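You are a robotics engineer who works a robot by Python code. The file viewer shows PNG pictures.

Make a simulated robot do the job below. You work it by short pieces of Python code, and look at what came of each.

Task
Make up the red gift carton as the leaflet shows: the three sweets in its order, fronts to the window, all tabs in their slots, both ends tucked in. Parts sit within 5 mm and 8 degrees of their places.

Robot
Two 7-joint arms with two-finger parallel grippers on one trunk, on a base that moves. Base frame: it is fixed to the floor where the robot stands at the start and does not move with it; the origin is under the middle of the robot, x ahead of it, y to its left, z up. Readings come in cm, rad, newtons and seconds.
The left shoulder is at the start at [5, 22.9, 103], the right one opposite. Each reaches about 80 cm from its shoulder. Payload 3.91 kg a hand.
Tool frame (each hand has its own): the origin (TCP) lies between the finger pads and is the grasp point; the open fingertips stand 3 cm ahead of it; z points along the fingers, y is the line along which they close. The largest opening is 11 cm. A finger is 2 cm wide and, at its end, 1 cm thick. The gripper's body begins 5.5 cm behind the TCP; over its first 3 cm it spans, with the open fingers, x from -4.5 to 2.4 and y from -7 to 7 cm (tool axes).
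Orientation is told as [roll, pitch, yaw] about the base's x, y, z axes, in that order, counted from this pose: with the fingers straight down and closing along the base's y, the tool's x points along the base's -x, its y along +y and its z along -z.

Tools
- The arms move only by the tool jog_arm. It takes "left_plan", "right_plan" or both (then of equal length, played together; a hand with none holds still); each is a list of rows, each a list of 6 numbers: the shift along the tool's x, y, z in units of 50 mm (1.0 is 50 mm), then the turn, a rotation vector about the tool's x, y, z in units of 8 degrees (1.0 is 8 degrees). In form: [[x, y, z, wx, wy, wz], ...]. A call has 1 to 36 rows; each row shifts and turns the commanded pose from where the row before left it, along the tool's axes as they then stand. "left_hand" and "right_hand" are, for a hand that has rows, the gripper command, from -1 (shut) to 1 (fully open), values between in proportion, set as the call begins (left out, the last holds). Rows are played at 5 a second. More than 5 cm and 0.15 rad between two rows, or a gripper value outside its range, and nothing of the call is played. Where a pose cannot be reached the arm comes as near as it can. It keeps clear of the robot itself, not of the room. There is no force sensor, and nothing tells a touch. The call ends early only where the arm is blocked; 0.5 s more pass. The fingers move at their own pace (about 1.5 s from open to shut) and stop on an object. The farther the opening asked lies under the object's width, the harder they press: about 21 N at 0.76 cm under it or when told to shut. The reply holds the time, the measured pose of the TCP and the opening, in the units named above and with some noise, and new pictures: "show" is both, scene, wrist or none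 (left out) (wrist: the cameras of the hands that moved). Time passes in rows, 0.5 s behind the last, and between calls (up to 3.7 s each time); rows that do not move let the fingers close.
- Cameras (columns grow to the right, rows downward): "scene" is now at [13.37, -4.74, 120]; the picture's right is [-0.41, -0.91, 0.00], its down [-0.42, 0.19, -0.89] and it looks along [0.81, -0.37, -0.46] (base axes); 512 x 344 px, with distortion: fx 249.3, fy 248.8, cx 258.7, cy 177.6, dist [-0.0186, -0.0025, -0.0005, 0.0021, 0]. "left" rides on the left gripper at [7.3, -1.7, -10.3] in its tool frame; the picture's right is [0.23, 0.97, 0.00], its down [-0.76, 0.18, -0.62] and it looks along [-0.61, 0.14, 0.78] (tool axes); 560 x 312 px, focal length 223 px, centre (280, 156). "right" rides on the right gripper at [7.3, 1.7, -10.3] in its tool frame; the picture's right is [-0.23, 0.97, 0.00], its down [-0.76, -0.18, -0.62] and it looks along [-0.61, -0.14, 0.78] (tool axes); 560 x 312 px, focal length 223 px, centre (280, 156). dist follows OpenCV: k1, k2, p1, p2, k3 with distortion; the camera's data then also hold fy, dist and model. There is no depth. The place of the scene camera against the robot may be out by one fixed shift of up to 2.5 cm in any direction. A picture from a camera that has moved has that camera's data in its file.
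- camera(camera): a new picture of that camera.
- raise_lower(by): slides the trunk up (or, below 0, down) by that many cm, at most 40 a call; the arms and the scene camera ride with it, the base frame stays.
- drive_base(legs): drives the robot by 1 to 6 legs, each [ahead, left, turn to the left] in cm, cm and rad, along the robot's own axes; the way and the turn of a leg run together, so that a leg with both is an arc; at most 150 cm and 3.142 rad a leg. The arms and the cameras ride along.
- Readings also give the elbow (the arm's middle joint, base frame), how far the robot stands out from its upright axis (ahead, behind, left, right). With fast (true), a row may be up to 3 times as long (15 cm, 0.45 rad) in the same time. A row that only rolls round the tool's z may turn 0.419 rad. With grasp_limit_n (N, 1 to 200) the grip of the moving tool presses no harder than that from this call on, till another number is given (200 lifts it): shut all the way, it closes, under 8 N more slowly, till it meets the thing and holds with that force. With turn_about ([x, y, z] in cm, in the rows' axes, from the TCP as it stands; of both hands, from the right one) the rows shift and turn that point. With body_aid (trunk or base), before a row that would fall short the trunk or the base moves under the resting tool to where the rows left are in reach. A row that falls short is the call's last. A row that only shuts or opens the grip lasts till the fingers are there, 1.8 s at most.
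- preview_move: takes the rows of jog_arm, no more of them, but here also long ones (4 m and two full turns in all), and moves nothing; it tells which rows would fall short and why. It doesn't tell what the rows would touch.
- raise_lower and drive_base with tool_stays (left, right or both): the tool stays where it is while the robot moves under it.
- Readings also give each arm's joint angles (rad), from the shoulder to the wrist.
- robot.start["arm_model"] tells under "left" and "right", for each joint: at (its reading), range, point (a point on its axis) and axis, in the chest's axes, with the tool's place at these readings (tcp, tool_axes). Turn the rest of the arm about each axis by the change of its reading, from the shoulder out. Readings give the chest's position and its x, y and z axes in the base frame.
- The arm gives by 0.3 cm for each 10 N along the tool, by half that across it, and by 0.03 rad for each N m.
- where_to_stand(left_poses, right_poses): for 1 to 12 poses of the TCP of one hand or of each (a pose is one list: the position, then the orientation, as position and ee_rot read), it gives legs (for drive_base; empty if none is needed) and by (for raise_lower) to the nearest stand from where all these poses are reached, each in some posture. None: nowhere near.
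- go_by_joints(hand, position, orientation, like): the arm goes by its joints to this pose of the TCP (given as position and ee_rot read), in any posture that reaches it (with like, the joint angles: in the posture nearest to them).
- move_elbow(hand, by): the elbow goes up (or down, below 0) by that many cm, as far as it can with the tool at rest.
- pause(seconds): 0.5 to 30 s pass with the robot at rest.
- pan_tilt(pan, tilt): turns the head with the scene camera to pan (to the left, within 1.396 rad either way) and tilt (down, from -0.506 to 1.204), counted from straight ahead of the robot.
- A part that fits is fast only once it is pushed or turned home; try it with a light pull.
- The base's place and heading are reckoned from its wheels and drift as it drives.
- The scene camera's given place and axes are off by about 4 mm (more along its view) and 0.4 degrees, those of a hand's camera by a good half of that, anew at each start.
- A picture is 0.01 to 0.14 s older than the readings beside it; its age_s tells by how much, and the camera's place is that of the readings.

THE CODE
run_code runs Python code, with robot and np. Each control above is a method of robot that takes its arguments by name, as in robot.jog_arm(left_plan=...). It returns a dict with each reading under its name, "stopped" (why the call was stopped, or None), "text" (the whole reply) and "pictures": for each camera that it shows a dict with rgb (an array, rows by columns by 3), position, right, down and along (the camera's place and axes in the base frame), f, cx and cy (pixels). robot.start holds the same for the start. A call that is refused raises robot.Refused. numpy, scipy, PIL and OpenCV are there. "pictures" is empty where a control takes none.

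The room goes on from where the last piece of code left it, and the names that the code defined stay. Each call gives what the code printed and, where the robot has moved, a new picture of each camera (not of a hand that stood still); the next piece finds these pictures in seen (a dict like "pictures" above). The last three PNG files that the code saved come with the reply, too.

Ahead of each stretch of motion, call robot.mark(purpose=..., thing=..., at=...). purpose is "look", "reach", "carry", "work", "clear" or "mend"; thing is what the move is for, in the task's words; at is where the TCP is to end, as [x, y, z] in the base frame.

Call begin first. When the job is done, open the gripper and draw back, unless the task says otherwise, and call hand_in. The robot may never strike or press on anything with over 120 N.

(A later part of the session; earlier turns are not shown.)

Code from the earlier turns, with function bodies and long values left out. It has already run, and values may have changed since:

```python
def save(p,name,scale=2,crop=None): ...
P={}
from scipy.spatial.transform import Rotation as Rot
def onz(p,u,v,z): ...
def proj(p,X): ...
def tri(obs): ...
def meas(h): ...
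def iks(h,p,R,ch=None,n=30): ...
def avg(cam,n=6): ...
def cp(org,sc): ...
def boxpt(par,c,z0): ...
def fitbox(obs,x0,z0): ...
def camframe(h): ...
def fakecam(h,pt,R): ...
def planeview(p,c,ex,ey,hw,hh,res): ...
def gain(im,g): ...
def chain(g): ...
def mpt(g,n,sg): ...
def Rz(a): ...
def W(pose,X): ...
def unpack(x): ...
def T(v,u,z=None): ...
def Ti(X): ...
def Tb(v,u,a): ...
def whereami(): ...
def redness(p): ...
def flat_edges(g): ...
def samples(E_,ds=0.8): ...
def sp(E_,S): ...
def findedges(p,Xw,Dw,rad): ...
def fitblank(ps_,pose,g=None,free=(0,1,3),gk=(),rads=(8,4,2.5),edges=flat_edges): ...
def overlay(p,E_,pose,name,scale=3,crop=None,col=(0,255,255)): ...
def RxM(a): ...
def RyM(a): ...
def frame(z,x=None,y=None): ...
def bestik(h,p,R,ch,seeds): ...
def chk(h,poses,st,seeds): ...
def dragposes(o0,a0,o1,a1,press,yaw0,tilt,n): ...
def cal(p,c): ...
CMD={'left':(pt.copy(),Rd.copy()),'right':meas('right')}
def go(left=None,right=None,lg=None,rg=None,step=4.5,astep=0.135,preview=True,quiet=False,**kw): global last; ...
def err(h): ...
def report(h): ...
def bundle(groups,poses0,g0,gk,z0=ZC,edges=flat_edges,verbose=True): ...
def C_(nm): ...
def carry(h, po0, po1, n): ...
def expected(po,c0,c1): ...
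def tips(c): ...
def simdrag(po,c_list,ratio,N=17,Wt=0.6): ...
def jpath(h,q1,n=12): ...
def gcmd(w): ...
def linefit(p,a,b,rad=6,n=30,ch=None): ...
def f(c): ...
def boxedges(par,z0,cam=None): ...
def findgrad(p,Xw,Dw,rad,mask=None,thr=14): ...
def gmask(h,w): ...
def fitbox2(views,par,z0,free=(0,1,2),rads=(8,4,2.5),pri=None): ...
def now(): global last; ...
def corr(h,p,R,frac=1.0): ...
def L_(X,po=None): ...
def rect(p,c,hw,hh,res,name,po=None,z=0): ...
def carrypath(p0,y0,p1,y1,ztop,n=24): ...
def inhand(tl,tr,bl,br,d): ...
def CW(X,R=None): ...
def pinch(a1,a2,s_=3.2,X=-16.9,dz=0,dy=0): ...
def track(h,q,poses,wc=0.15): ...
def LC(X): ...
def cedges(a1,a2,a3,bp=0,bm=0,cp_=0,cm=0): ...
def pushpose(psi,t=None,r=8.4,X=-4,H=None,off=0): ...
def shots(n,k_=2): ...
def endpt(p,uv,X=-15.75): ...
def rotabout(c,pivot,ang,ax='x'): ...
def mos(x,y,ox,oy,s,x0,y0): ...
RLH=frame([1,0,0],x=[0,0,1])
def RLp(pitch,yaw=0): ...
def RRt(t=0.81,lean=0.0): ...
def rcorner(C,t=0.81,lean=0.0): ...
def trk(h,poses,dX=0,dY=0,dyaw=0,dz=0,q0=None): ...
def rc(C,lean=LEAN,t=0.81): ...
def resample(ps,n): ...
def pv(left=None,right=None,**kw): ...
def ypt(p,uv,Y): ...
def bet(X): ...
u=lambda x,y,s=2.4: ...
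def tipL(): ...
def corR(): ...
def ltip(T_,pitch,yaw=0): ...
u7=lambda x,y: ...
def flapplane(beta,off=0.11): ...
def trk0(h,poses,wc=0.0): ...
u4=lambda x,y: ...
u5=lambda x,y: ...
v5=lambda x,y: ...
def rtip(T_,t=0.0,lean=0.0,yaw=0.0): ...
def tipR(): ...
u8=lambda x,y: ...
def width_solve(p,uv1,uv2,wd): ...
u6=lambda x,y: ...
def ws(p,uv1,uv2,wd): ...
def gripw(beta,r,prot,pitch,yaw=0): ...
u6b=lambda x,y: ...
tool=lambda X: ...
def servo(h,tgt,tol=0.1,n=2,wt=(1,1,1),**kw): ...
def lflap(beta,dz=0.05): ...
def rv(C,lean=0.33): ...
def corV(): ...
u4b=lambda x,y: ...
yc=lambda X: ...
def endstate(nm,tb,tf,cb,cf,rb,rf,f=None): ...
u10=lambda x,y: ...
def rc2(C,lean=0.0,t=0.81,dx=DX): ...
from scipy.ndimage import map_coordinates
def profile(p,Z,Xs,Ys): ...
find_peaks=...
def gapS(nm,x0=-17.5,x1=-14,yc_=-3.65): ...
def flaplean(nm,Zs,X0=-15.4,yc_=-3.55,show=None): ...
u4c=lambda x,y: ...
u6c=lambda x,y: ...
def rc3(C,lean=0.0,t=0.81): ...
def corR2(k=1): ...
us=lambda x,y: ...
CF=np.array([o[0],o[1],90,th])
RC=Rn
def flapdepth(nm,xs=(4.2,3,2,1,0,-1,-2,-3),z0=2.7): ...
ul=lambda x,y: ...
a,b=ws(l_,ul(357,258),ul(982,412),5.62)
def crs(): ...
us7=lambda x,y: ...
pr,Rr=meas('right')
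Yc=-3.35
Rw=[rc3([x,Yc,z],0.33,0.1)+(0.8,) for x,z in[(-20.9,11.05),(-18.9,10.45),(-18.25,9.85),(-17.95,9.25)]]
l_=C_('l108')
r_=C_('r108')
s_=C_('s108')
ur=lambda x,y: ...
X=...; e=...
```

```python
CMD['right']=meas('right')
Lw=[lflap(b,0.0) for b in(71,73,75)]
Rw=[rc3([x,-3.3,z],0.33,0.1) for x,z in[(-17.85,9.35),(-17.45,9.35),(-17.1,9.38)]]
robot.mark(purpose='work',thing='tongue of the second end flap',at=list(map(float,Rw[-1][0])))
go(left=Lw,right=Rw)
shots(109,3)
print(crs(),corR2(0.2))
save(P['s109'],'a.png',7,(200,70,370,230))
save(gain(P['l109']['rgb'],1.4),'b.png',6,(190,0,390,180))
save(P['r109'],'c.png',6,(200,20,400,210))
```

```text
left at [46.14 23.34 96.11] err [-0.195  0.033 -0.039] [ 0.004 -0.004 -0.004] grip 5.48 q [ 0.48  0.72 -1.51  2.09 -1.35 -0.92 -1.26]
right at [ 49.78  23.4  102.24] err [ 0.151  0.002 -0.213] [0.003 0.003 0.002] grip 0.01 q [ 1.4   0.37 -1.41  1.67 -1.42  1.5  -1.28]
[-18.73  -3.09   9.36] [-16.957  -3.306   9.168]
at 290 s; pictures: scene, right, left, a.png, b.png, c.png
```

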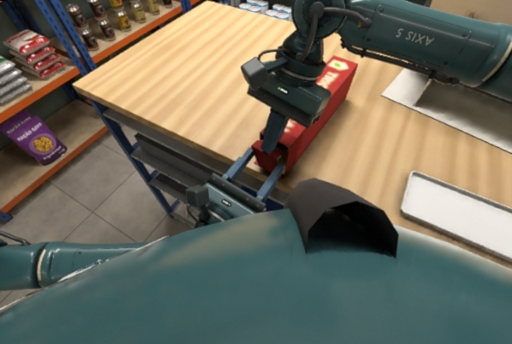

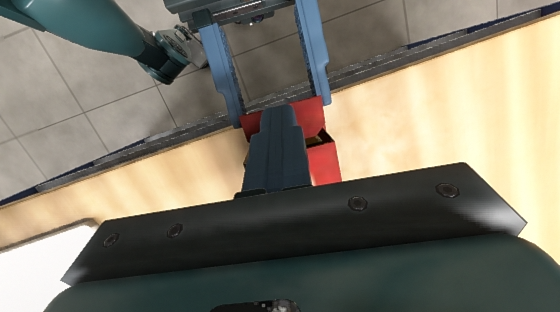

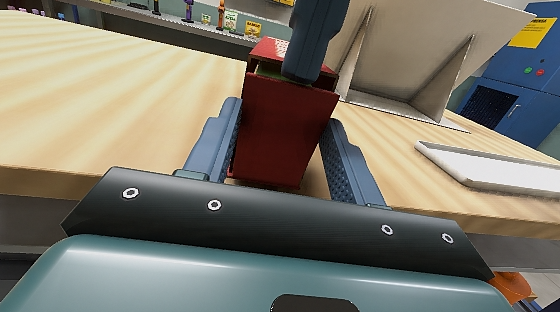

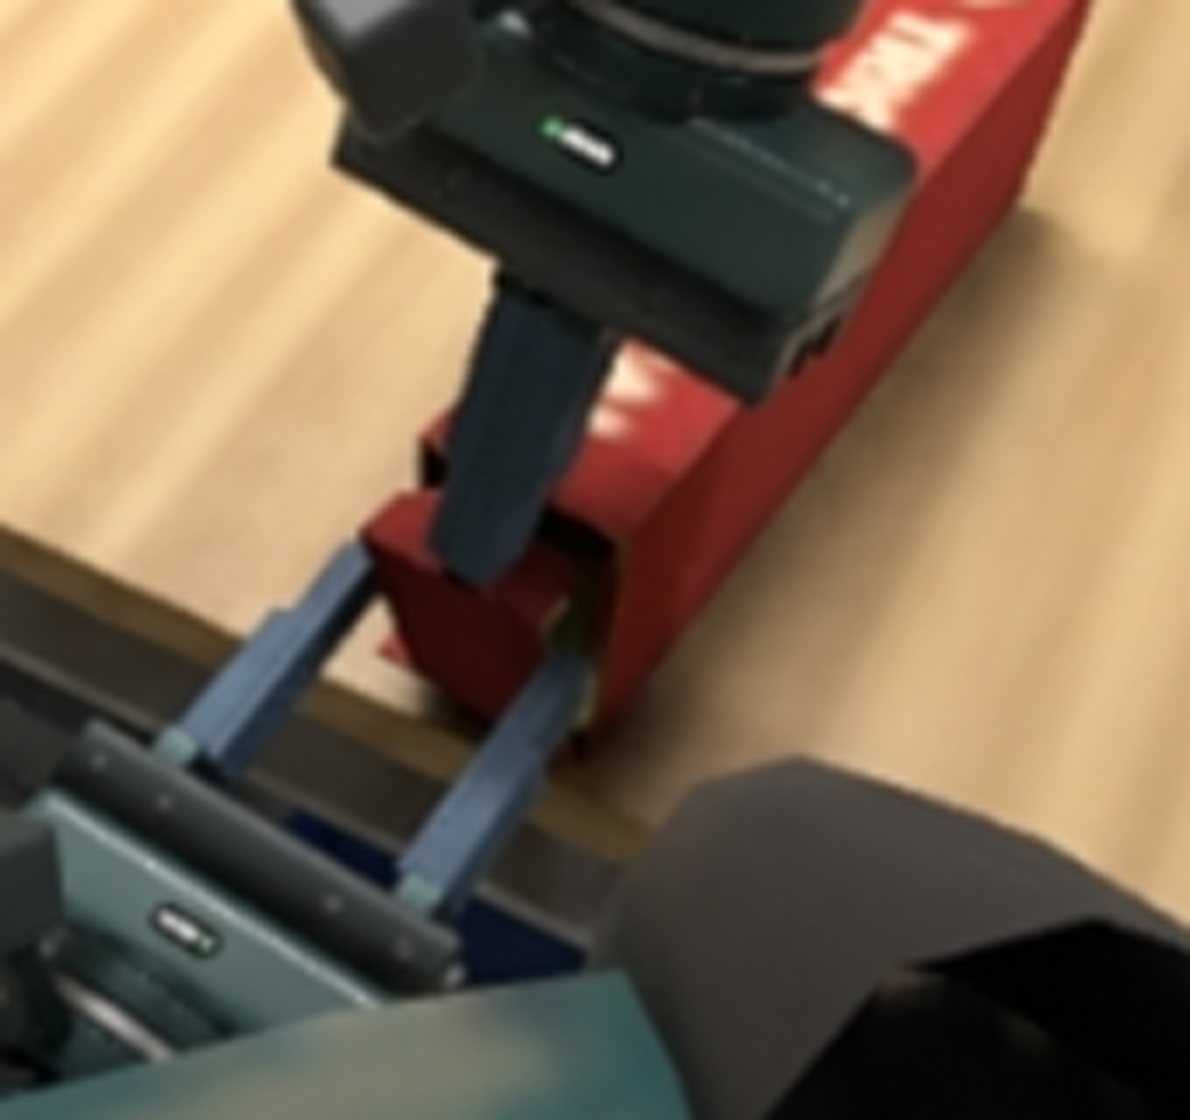

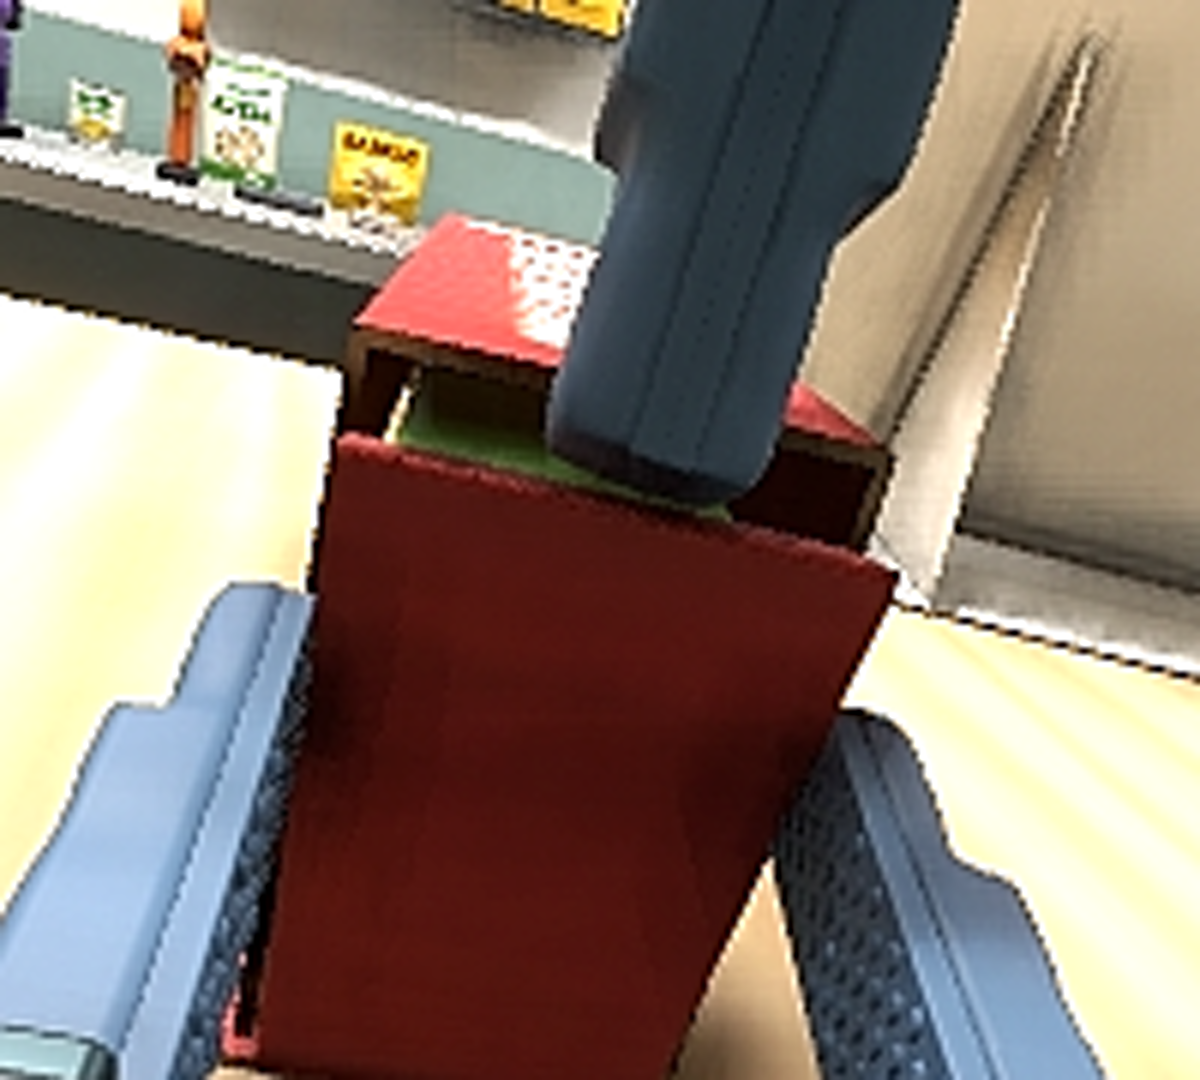

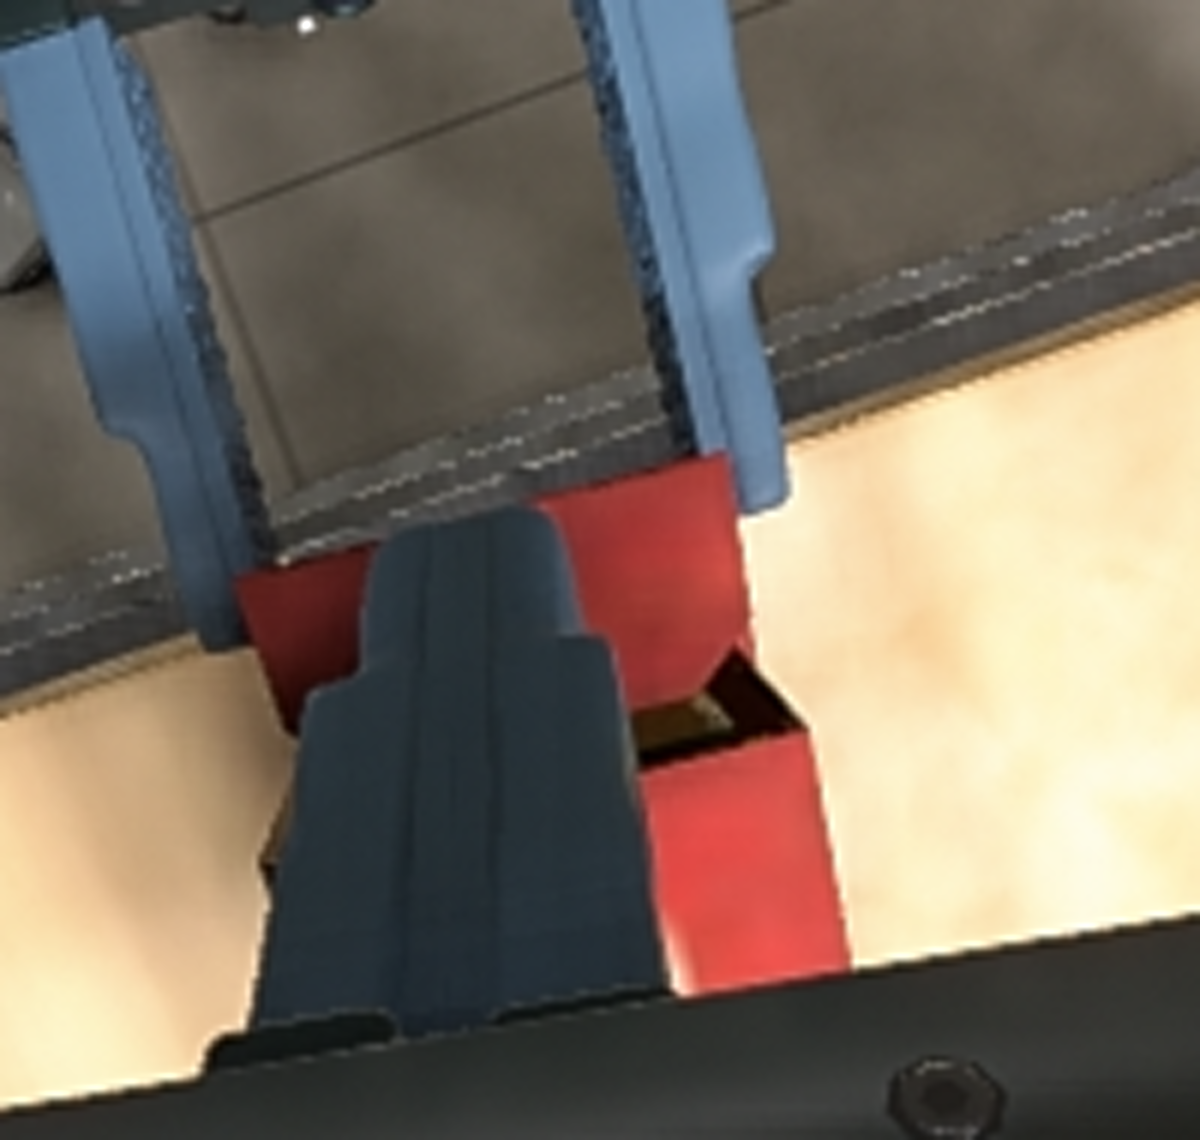

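```python
CMD['right']=meas('right')
Lw=[lflap(b,0.0) for b in(77,79.5,82.5)]
Rw=[rc3([x,-3.3,z],0.33,0.1) for x,z in[(-16.92,9.38),(-16.85,9.52),(-16.75,9.65)]]
robot.mark(purpose='work',thing='tongue of the second end flap',at=list(map(float,Rw[-1][0])))
go(left=Lw,right=Rw)
shots(110,3)
print(crs(),corR2(0.2))
save(P['s110'],'a.png',7,(200,70,370,230))
save(gain(P['l110']['rgb'],1.4),'b.png',6,(190,0,390,180))
save(P['r110'],'c.png',6,(200,20,400,210))
```

```text
left at [46.92 23.5  96.76] err [-0.227  0.081  0.117] [ 0.005 -0.003 -0.002] grip 5.48 q [ 0.52  0.73 -1.49  2.17 -1.08 -0.9  -1.46]
right at [ 49.97  23.41 102.82] err [-0.006 -0.035  0.097] [ 0.005 -0.001 -0.008] grip 0.01 q [ 1.41  0.37 -1.4   1.67 -1.42  1.5  -1.28]
[-17.52  -3.04   9.74] [-16.754  -3.32    9.748]
at 291 s; pictures: scene, right, left, a.png, b.png, c.png
```

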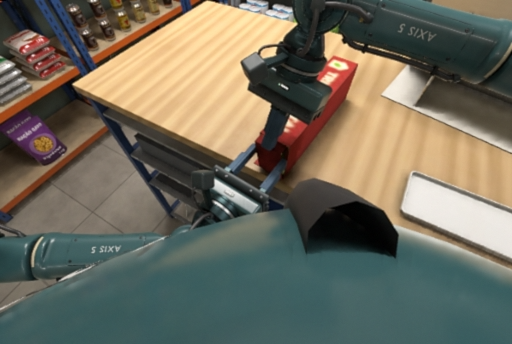

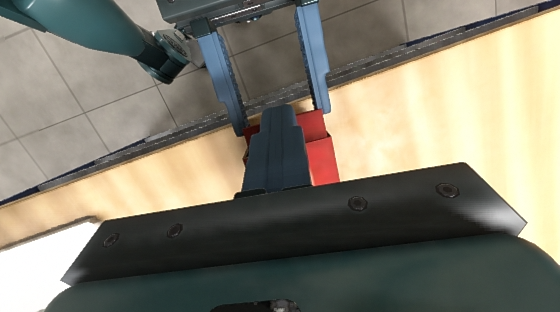

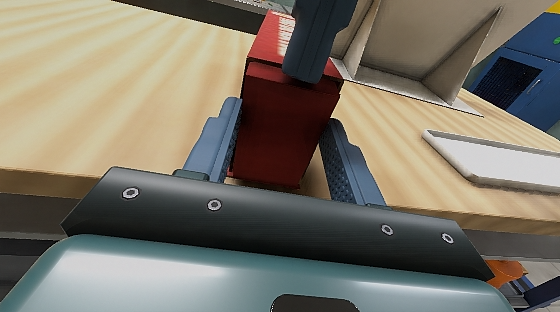

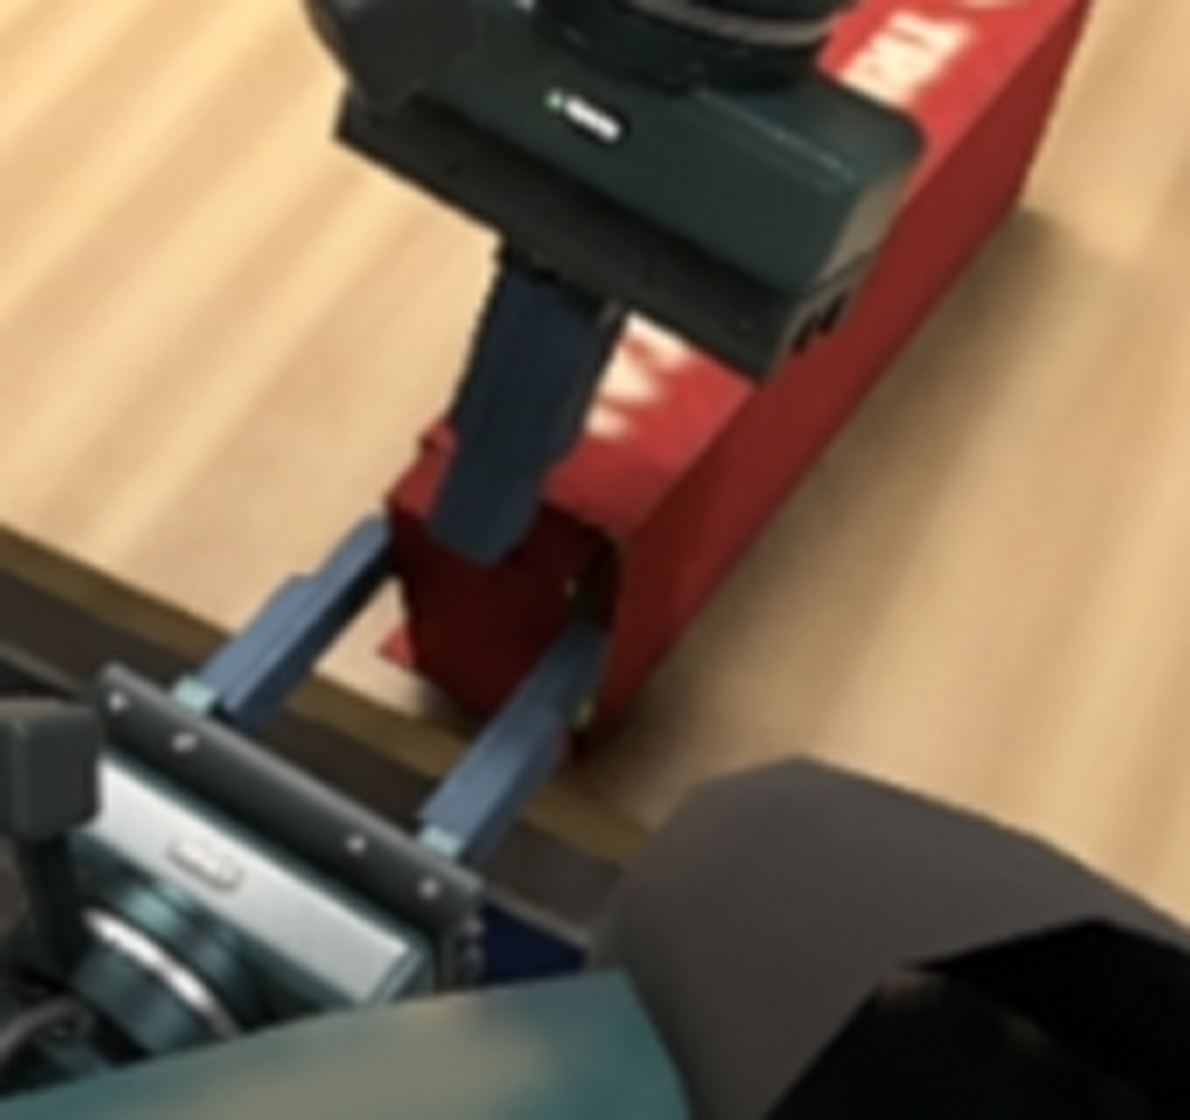

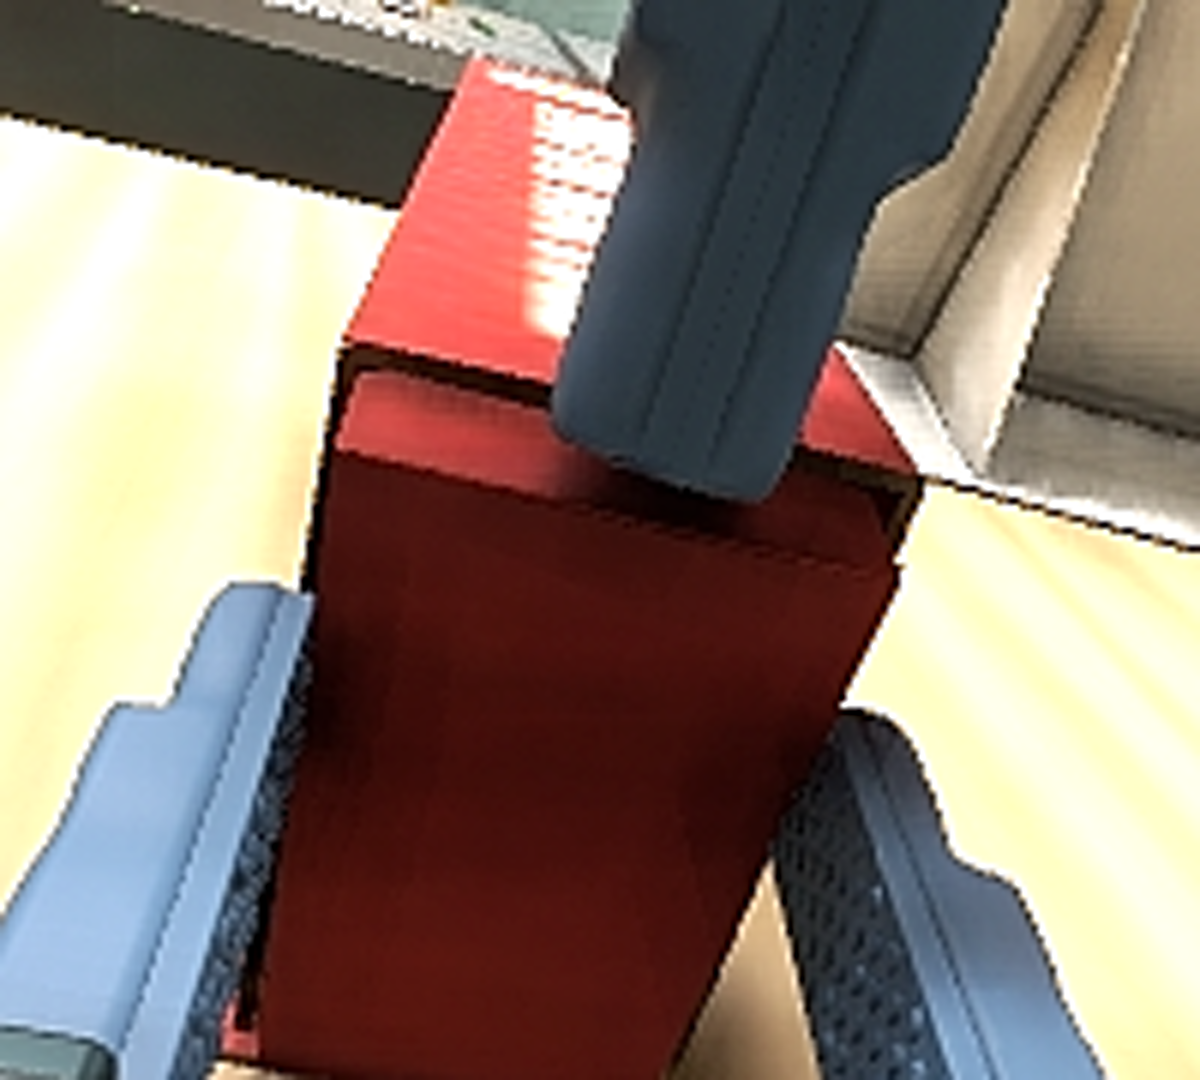

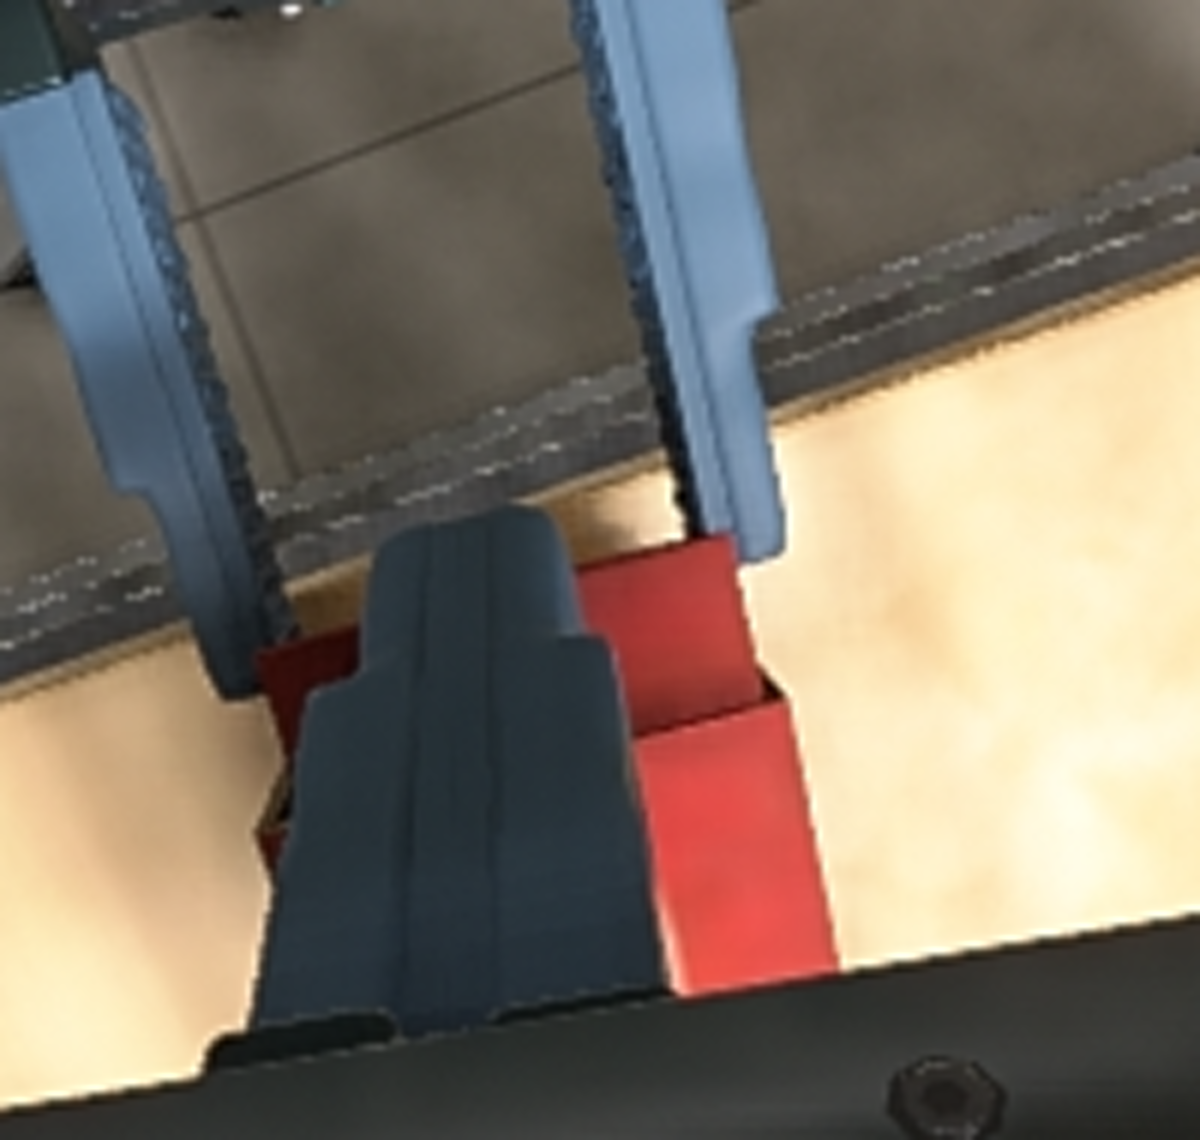

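```python
l_=C_('l110');r_=C_('r110')
for nm,obs in dict(creaseP=[(l_,*ul(334,446)),(r_,*ur(731,533))],creaseM=[(l_,*ul(900,569)),(r_,*ur(256,654))],topP=[(l_,*ul(343,338)),(r_,*ur(787,700))],topM=[(l_,*ul(920,478)),(r_,*ur(258,836))]).items():
    X,e=tri(obs);print(nm,LC(X).round(2),np.round(e,2))
CMD['right']=meas('right')
Lw=[lflap(b,dz) for b,dz in((82.7,0),(84.5,-0.03),(87,-0.06),(89.5,-0.08))]
Rw=[rc3([x,-3.3,z],0.33,0.1) for x,z in[(-16.7,10.7),(-15.8,11.5),(-14.2,11.7),(-12.5,11.7)]]
robot.mark(purpose='work',thing='second end flap of the gift carton',at=list(map(float,Lw[-1][0])))
go(left=Lw,right=Rw)
shots(111,4)
print(crs(),corR2(0.2),LC(P['r111']['position']))
save(P['s111'],'a.png',7,(200,70,370,230))
save(gain(P['l111']['rgb'],1.4),'b.png',6,(190,20,390,200))
save(P['r111'],'c.png',6,(200,0,400,190))
```

```text
creaseP [-17.8   -0.28   9.75] [0.13 0.13]
creaseM [-17.88  -5.76   9.83] [0.01 0.01]
topP [-15.85  -0.09  10.16] [0.12 0.12]
topM [-15.84  -6.34  10.14] [0.01 0.01]
left at [47.64 23.64 97.07] err [-0.315  0.11   0.146] [ 0.005 -0.006 -0.003] grip 5.48 q [ 0.59  0.72 -1.48  2.22 -0.81 -0.92 -1.63]
right at [ 54.32  24.01 104.64] err [ 0.134 -0.016 -0.133] [-0.006  0.003  0.002] grip 0.01 q [ 1.45  0.38 -1.37  1.54 -1.37  1.58 -1.41]
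[-16.45  -3.     9.76] [-12.382  -3.351  11.567] [-16.035  -2.667  26.95 ]
at 292 s; pictures: scene, right, left, a.png, b.png, c.png
```

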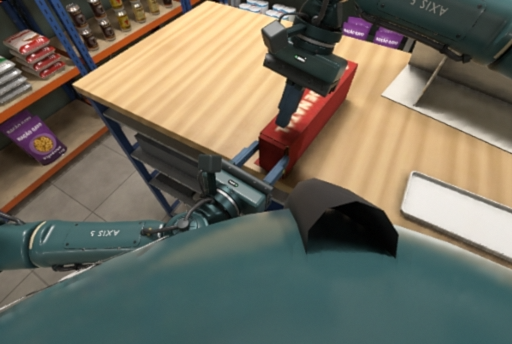

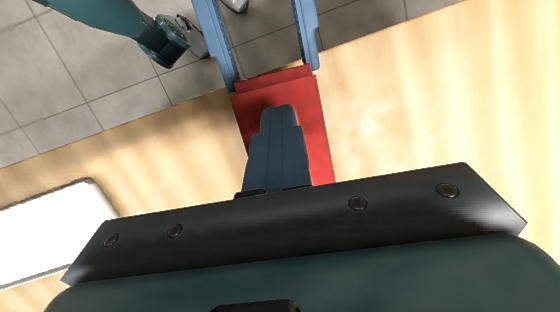

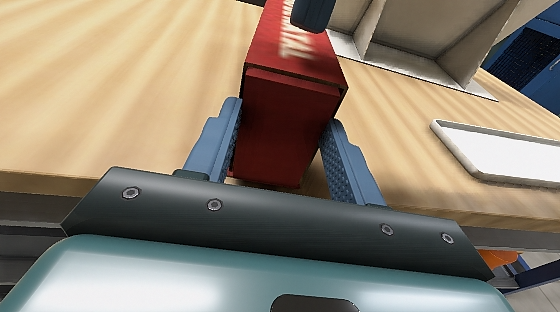

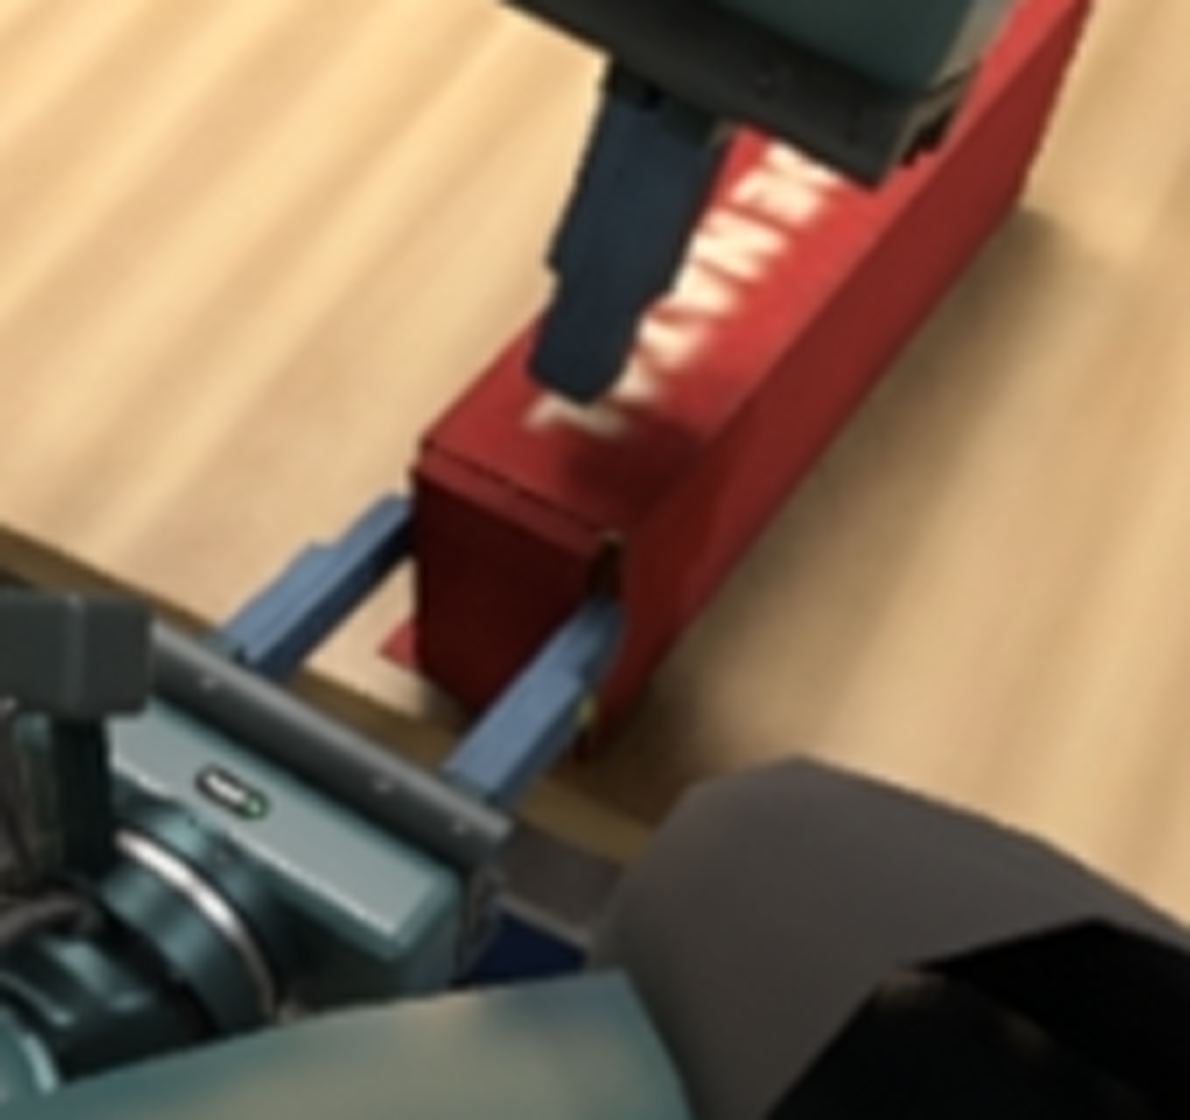

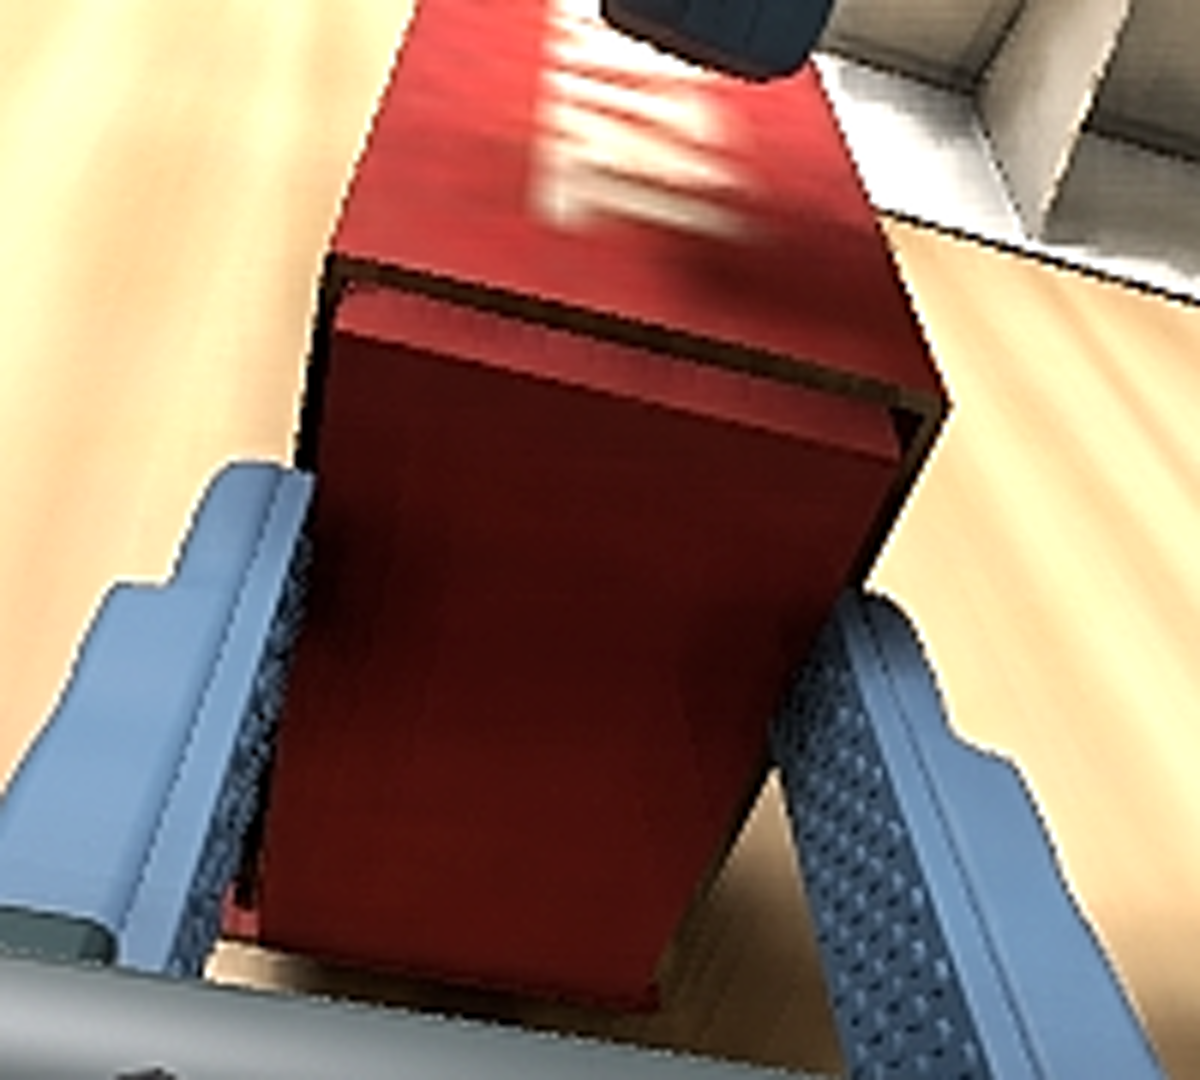

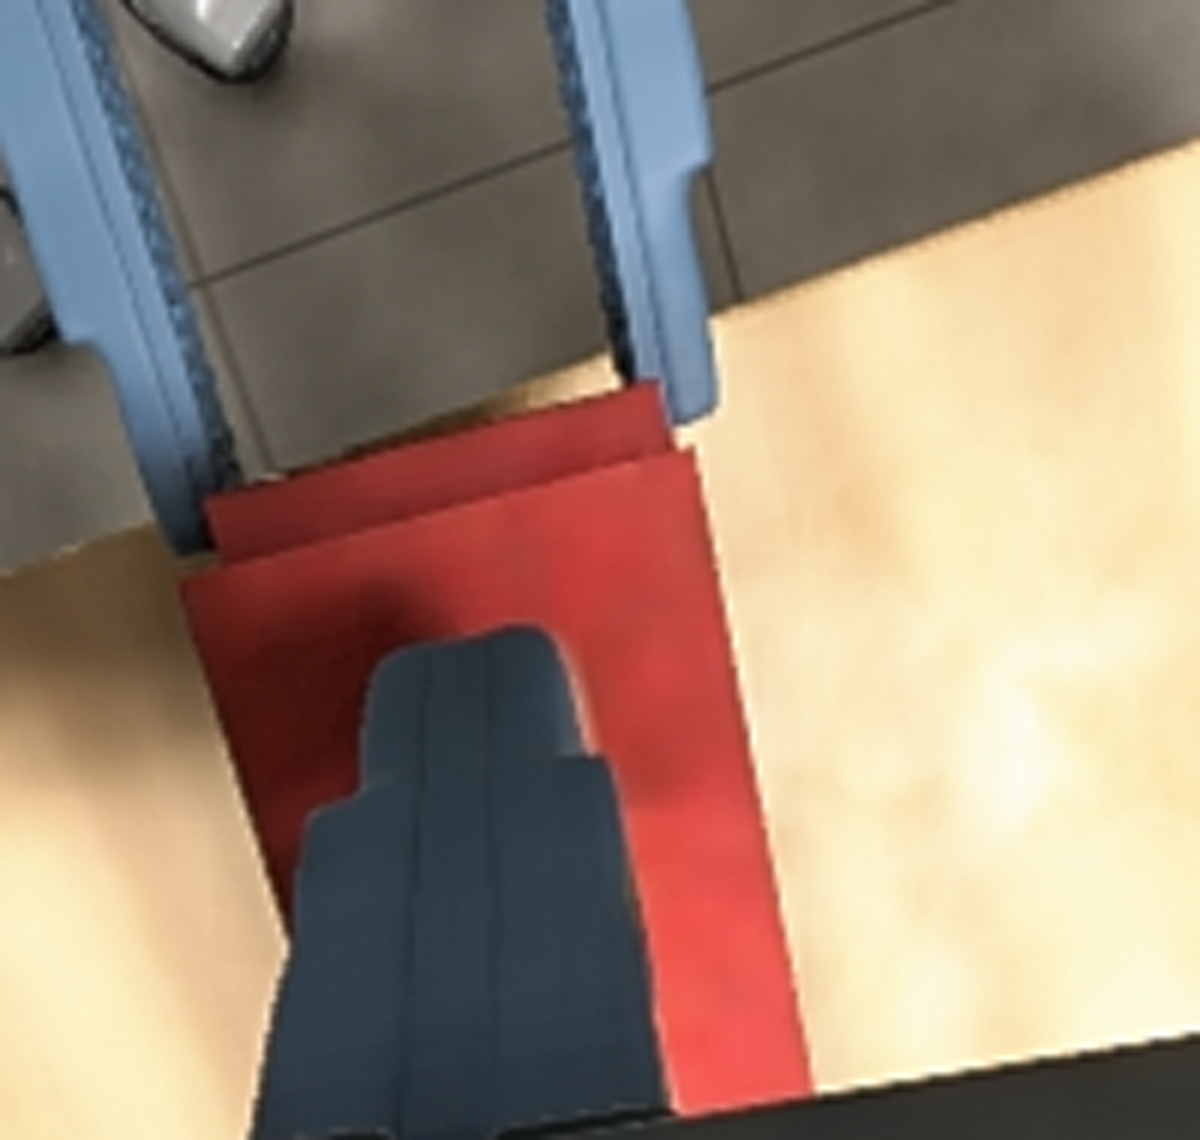

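```python
r_=C_('r111');l_=C_('l111');ur=lambda x,y:mos(x,y,0,0,6,200,0);ul2=lambda x,y:mos(x,y,0,0,6,190,20)
for nm,q,z in(('crP',(657,380),99.8),('crM',(203,497),99.8),('tP',(693,447),100.15),('tM',(180,581),100.15),('fP',(675,426),97.6),('fM',(216,549),97.6)):print(nm,LC(onz(r_,*ur(*q),z)).round(2))
for nm,obs in dict(creaseP=[(l_,*ul2(334,328)),(r_,*ur(657,380))],creaseM=[(l_,*ul2(899,461)),(r_,*ur(203,497))],topP=[(l_,*ul2(329,251)),(r_,*ur(693,447))],topM=[(l_,*ul2(952,403)),(r_,*ur(180,581))]).items():
    X,e=tri(obs);print(nm,LC(X).round(2),np.round(e,2))
print('root',ws(l_,ul2(258,937),ul2(655,990),5.62))
p,R=meas('left');print(Rot.from_matrix(RC.T@R@RLH.T).as_euler('xyz'),tipL())
gapS('s111',-18,-14,-3.35)
flaplean('l111',[8.7,8,4.5,3.5,2.5,1.5],X0=-16.4,yc_=-3.1)
```

```text
crP [-16.65  -0.15   9.8 ]
crM [-16.69  -5.78   9.8 ]
tP [-15.81   0.06  10.15]
tM [-15.82  -6.29  10.15]
fP [-16.1    0.29   7.6 ]
fM [-16.07  -6.22   7.6 ]
creaseP [-16.64  -0.23   9.82] [0.07 0.07]
creaseM [-16.68  -5.76   9.79] [0.02 0.02]
topP [-15.81  -0.02  10.14] [0.09 0.09]
topM [-15.82  -6.31  10.09] [0.01 0.01]
root (array([-16.45,  -0.29,   0.9 ]), array([-16.32,  -5.9 ,   1.  ]))
[ 0.001  0.105 -0.   ] [-16.158  -2.88    6.767]
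s111 [(-16.7, 2.4), (-15.94, -0.8), (-15.54, 1.9)]
l111 Z 8.7 flap w 5.61 -> X -16.39 Yc -3.08 | sleeve w 6.02 c -3.07
l111 Z 7.9 flap w 5.57 -> X -16.30 Yc -3.09 | sleeve w 6.26 c -3.18
l111 Z 4.4 flap w 5.59 -> X -16.34 Yc -3.02 | sleeve w 6.21 c -2.91
l111 Z 3.4 flap w 5.58 -> X -16.31 Yc -3.01 | sleeve w 6.29 c -2.86
l111 Z 2.4 flap w 5.58 -> X -16.31 Yc -2.99 | sleeve w 6.72 c -2.93
l111 Z 1.4 flap w 5.57 -> X -16.30 Yc -2.97 | sleeve w 6.48 c -3.14
at 292 s; pictures: none, as the robot has not moved
```

```python
Lw=[lflap(90.6,-0.1),lflap(91.7,-0.12)]
robot.mark(purpose='work',thing='second end flap of the gift carton',at=list(map(float,Lw[-1][0])))
go(left=Lw)
shots(112,4)
p,R=meas('left');print(Rot.from_matrix(RC.T@R@RLH.T).as_euler('xyz'),tipL())
def gapR(nm,yc_=-3.0,Z=9.9):
    p=C_(nm);Xs=np.arange(-17.6,-15.0,0.01);Ys=np.arange(yc_+0.8,yc_+2.2,0.05)
    Xg,Yg=np.meshgrid(Xs,Ys);uv=proj(p,W(CF,np.c_[Xg.ravel(),Yg.ravel(),np.full(Xg.size,Z)]))
    im=p['rgb'].astype(float);out=[]
    for c,sg in((1,-1),(0,1)):
        pr=map_coordinates(im[...,c],[uv[:,1],uv[:,0]],order=3).reshape(Xg.shape).mean(0);g=sg*np.gradient(pr)
        pk=find_peaks(g,height=g.max()*0.35,distance=15)[0];out.append([(float(round(Xs[k],2)),float(round(g[k],1))) for k in pk])
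    print(nm,out)
gapR('r111');gapR('r112');gapS('s112',-18,-14,-3.35)
save(P['s112'],'a.png',7,(200,70,370,230))
save(gain(P['l112']['rgb'],1.4),'b.png',6,(190,20,390,200))
save(P['r112'],'c.png',6,(200,0,400,190))
```

```text
left at [47.86 23.55 97.25] err [-0.358 -0.016  0.273] [ 0.006 -0.013 -0.005] grip 5.48 q [ 0.61  0.72 -1.48  2.23 -0.73 -0.94 -1.67]
[ 0.001  0.136 -0.001] [-15.963  -3.002   6.857]
r111 [[(-16.68, 10.4)], [(-17.02, 6.5), (-16.59, 4.0), (-15.84, 5.3)]]
r112 [[(-16.44, 9.9)], [(-17.04, 6.8), (-16.35, 4.8), (-15.83, 6.1)]]
s112 [(-16.46, 2.2), (-15.92, -0.7), (-15.54, 1.9)]
at 293 s; pictures: scene, a.png, b.png, c.png
```

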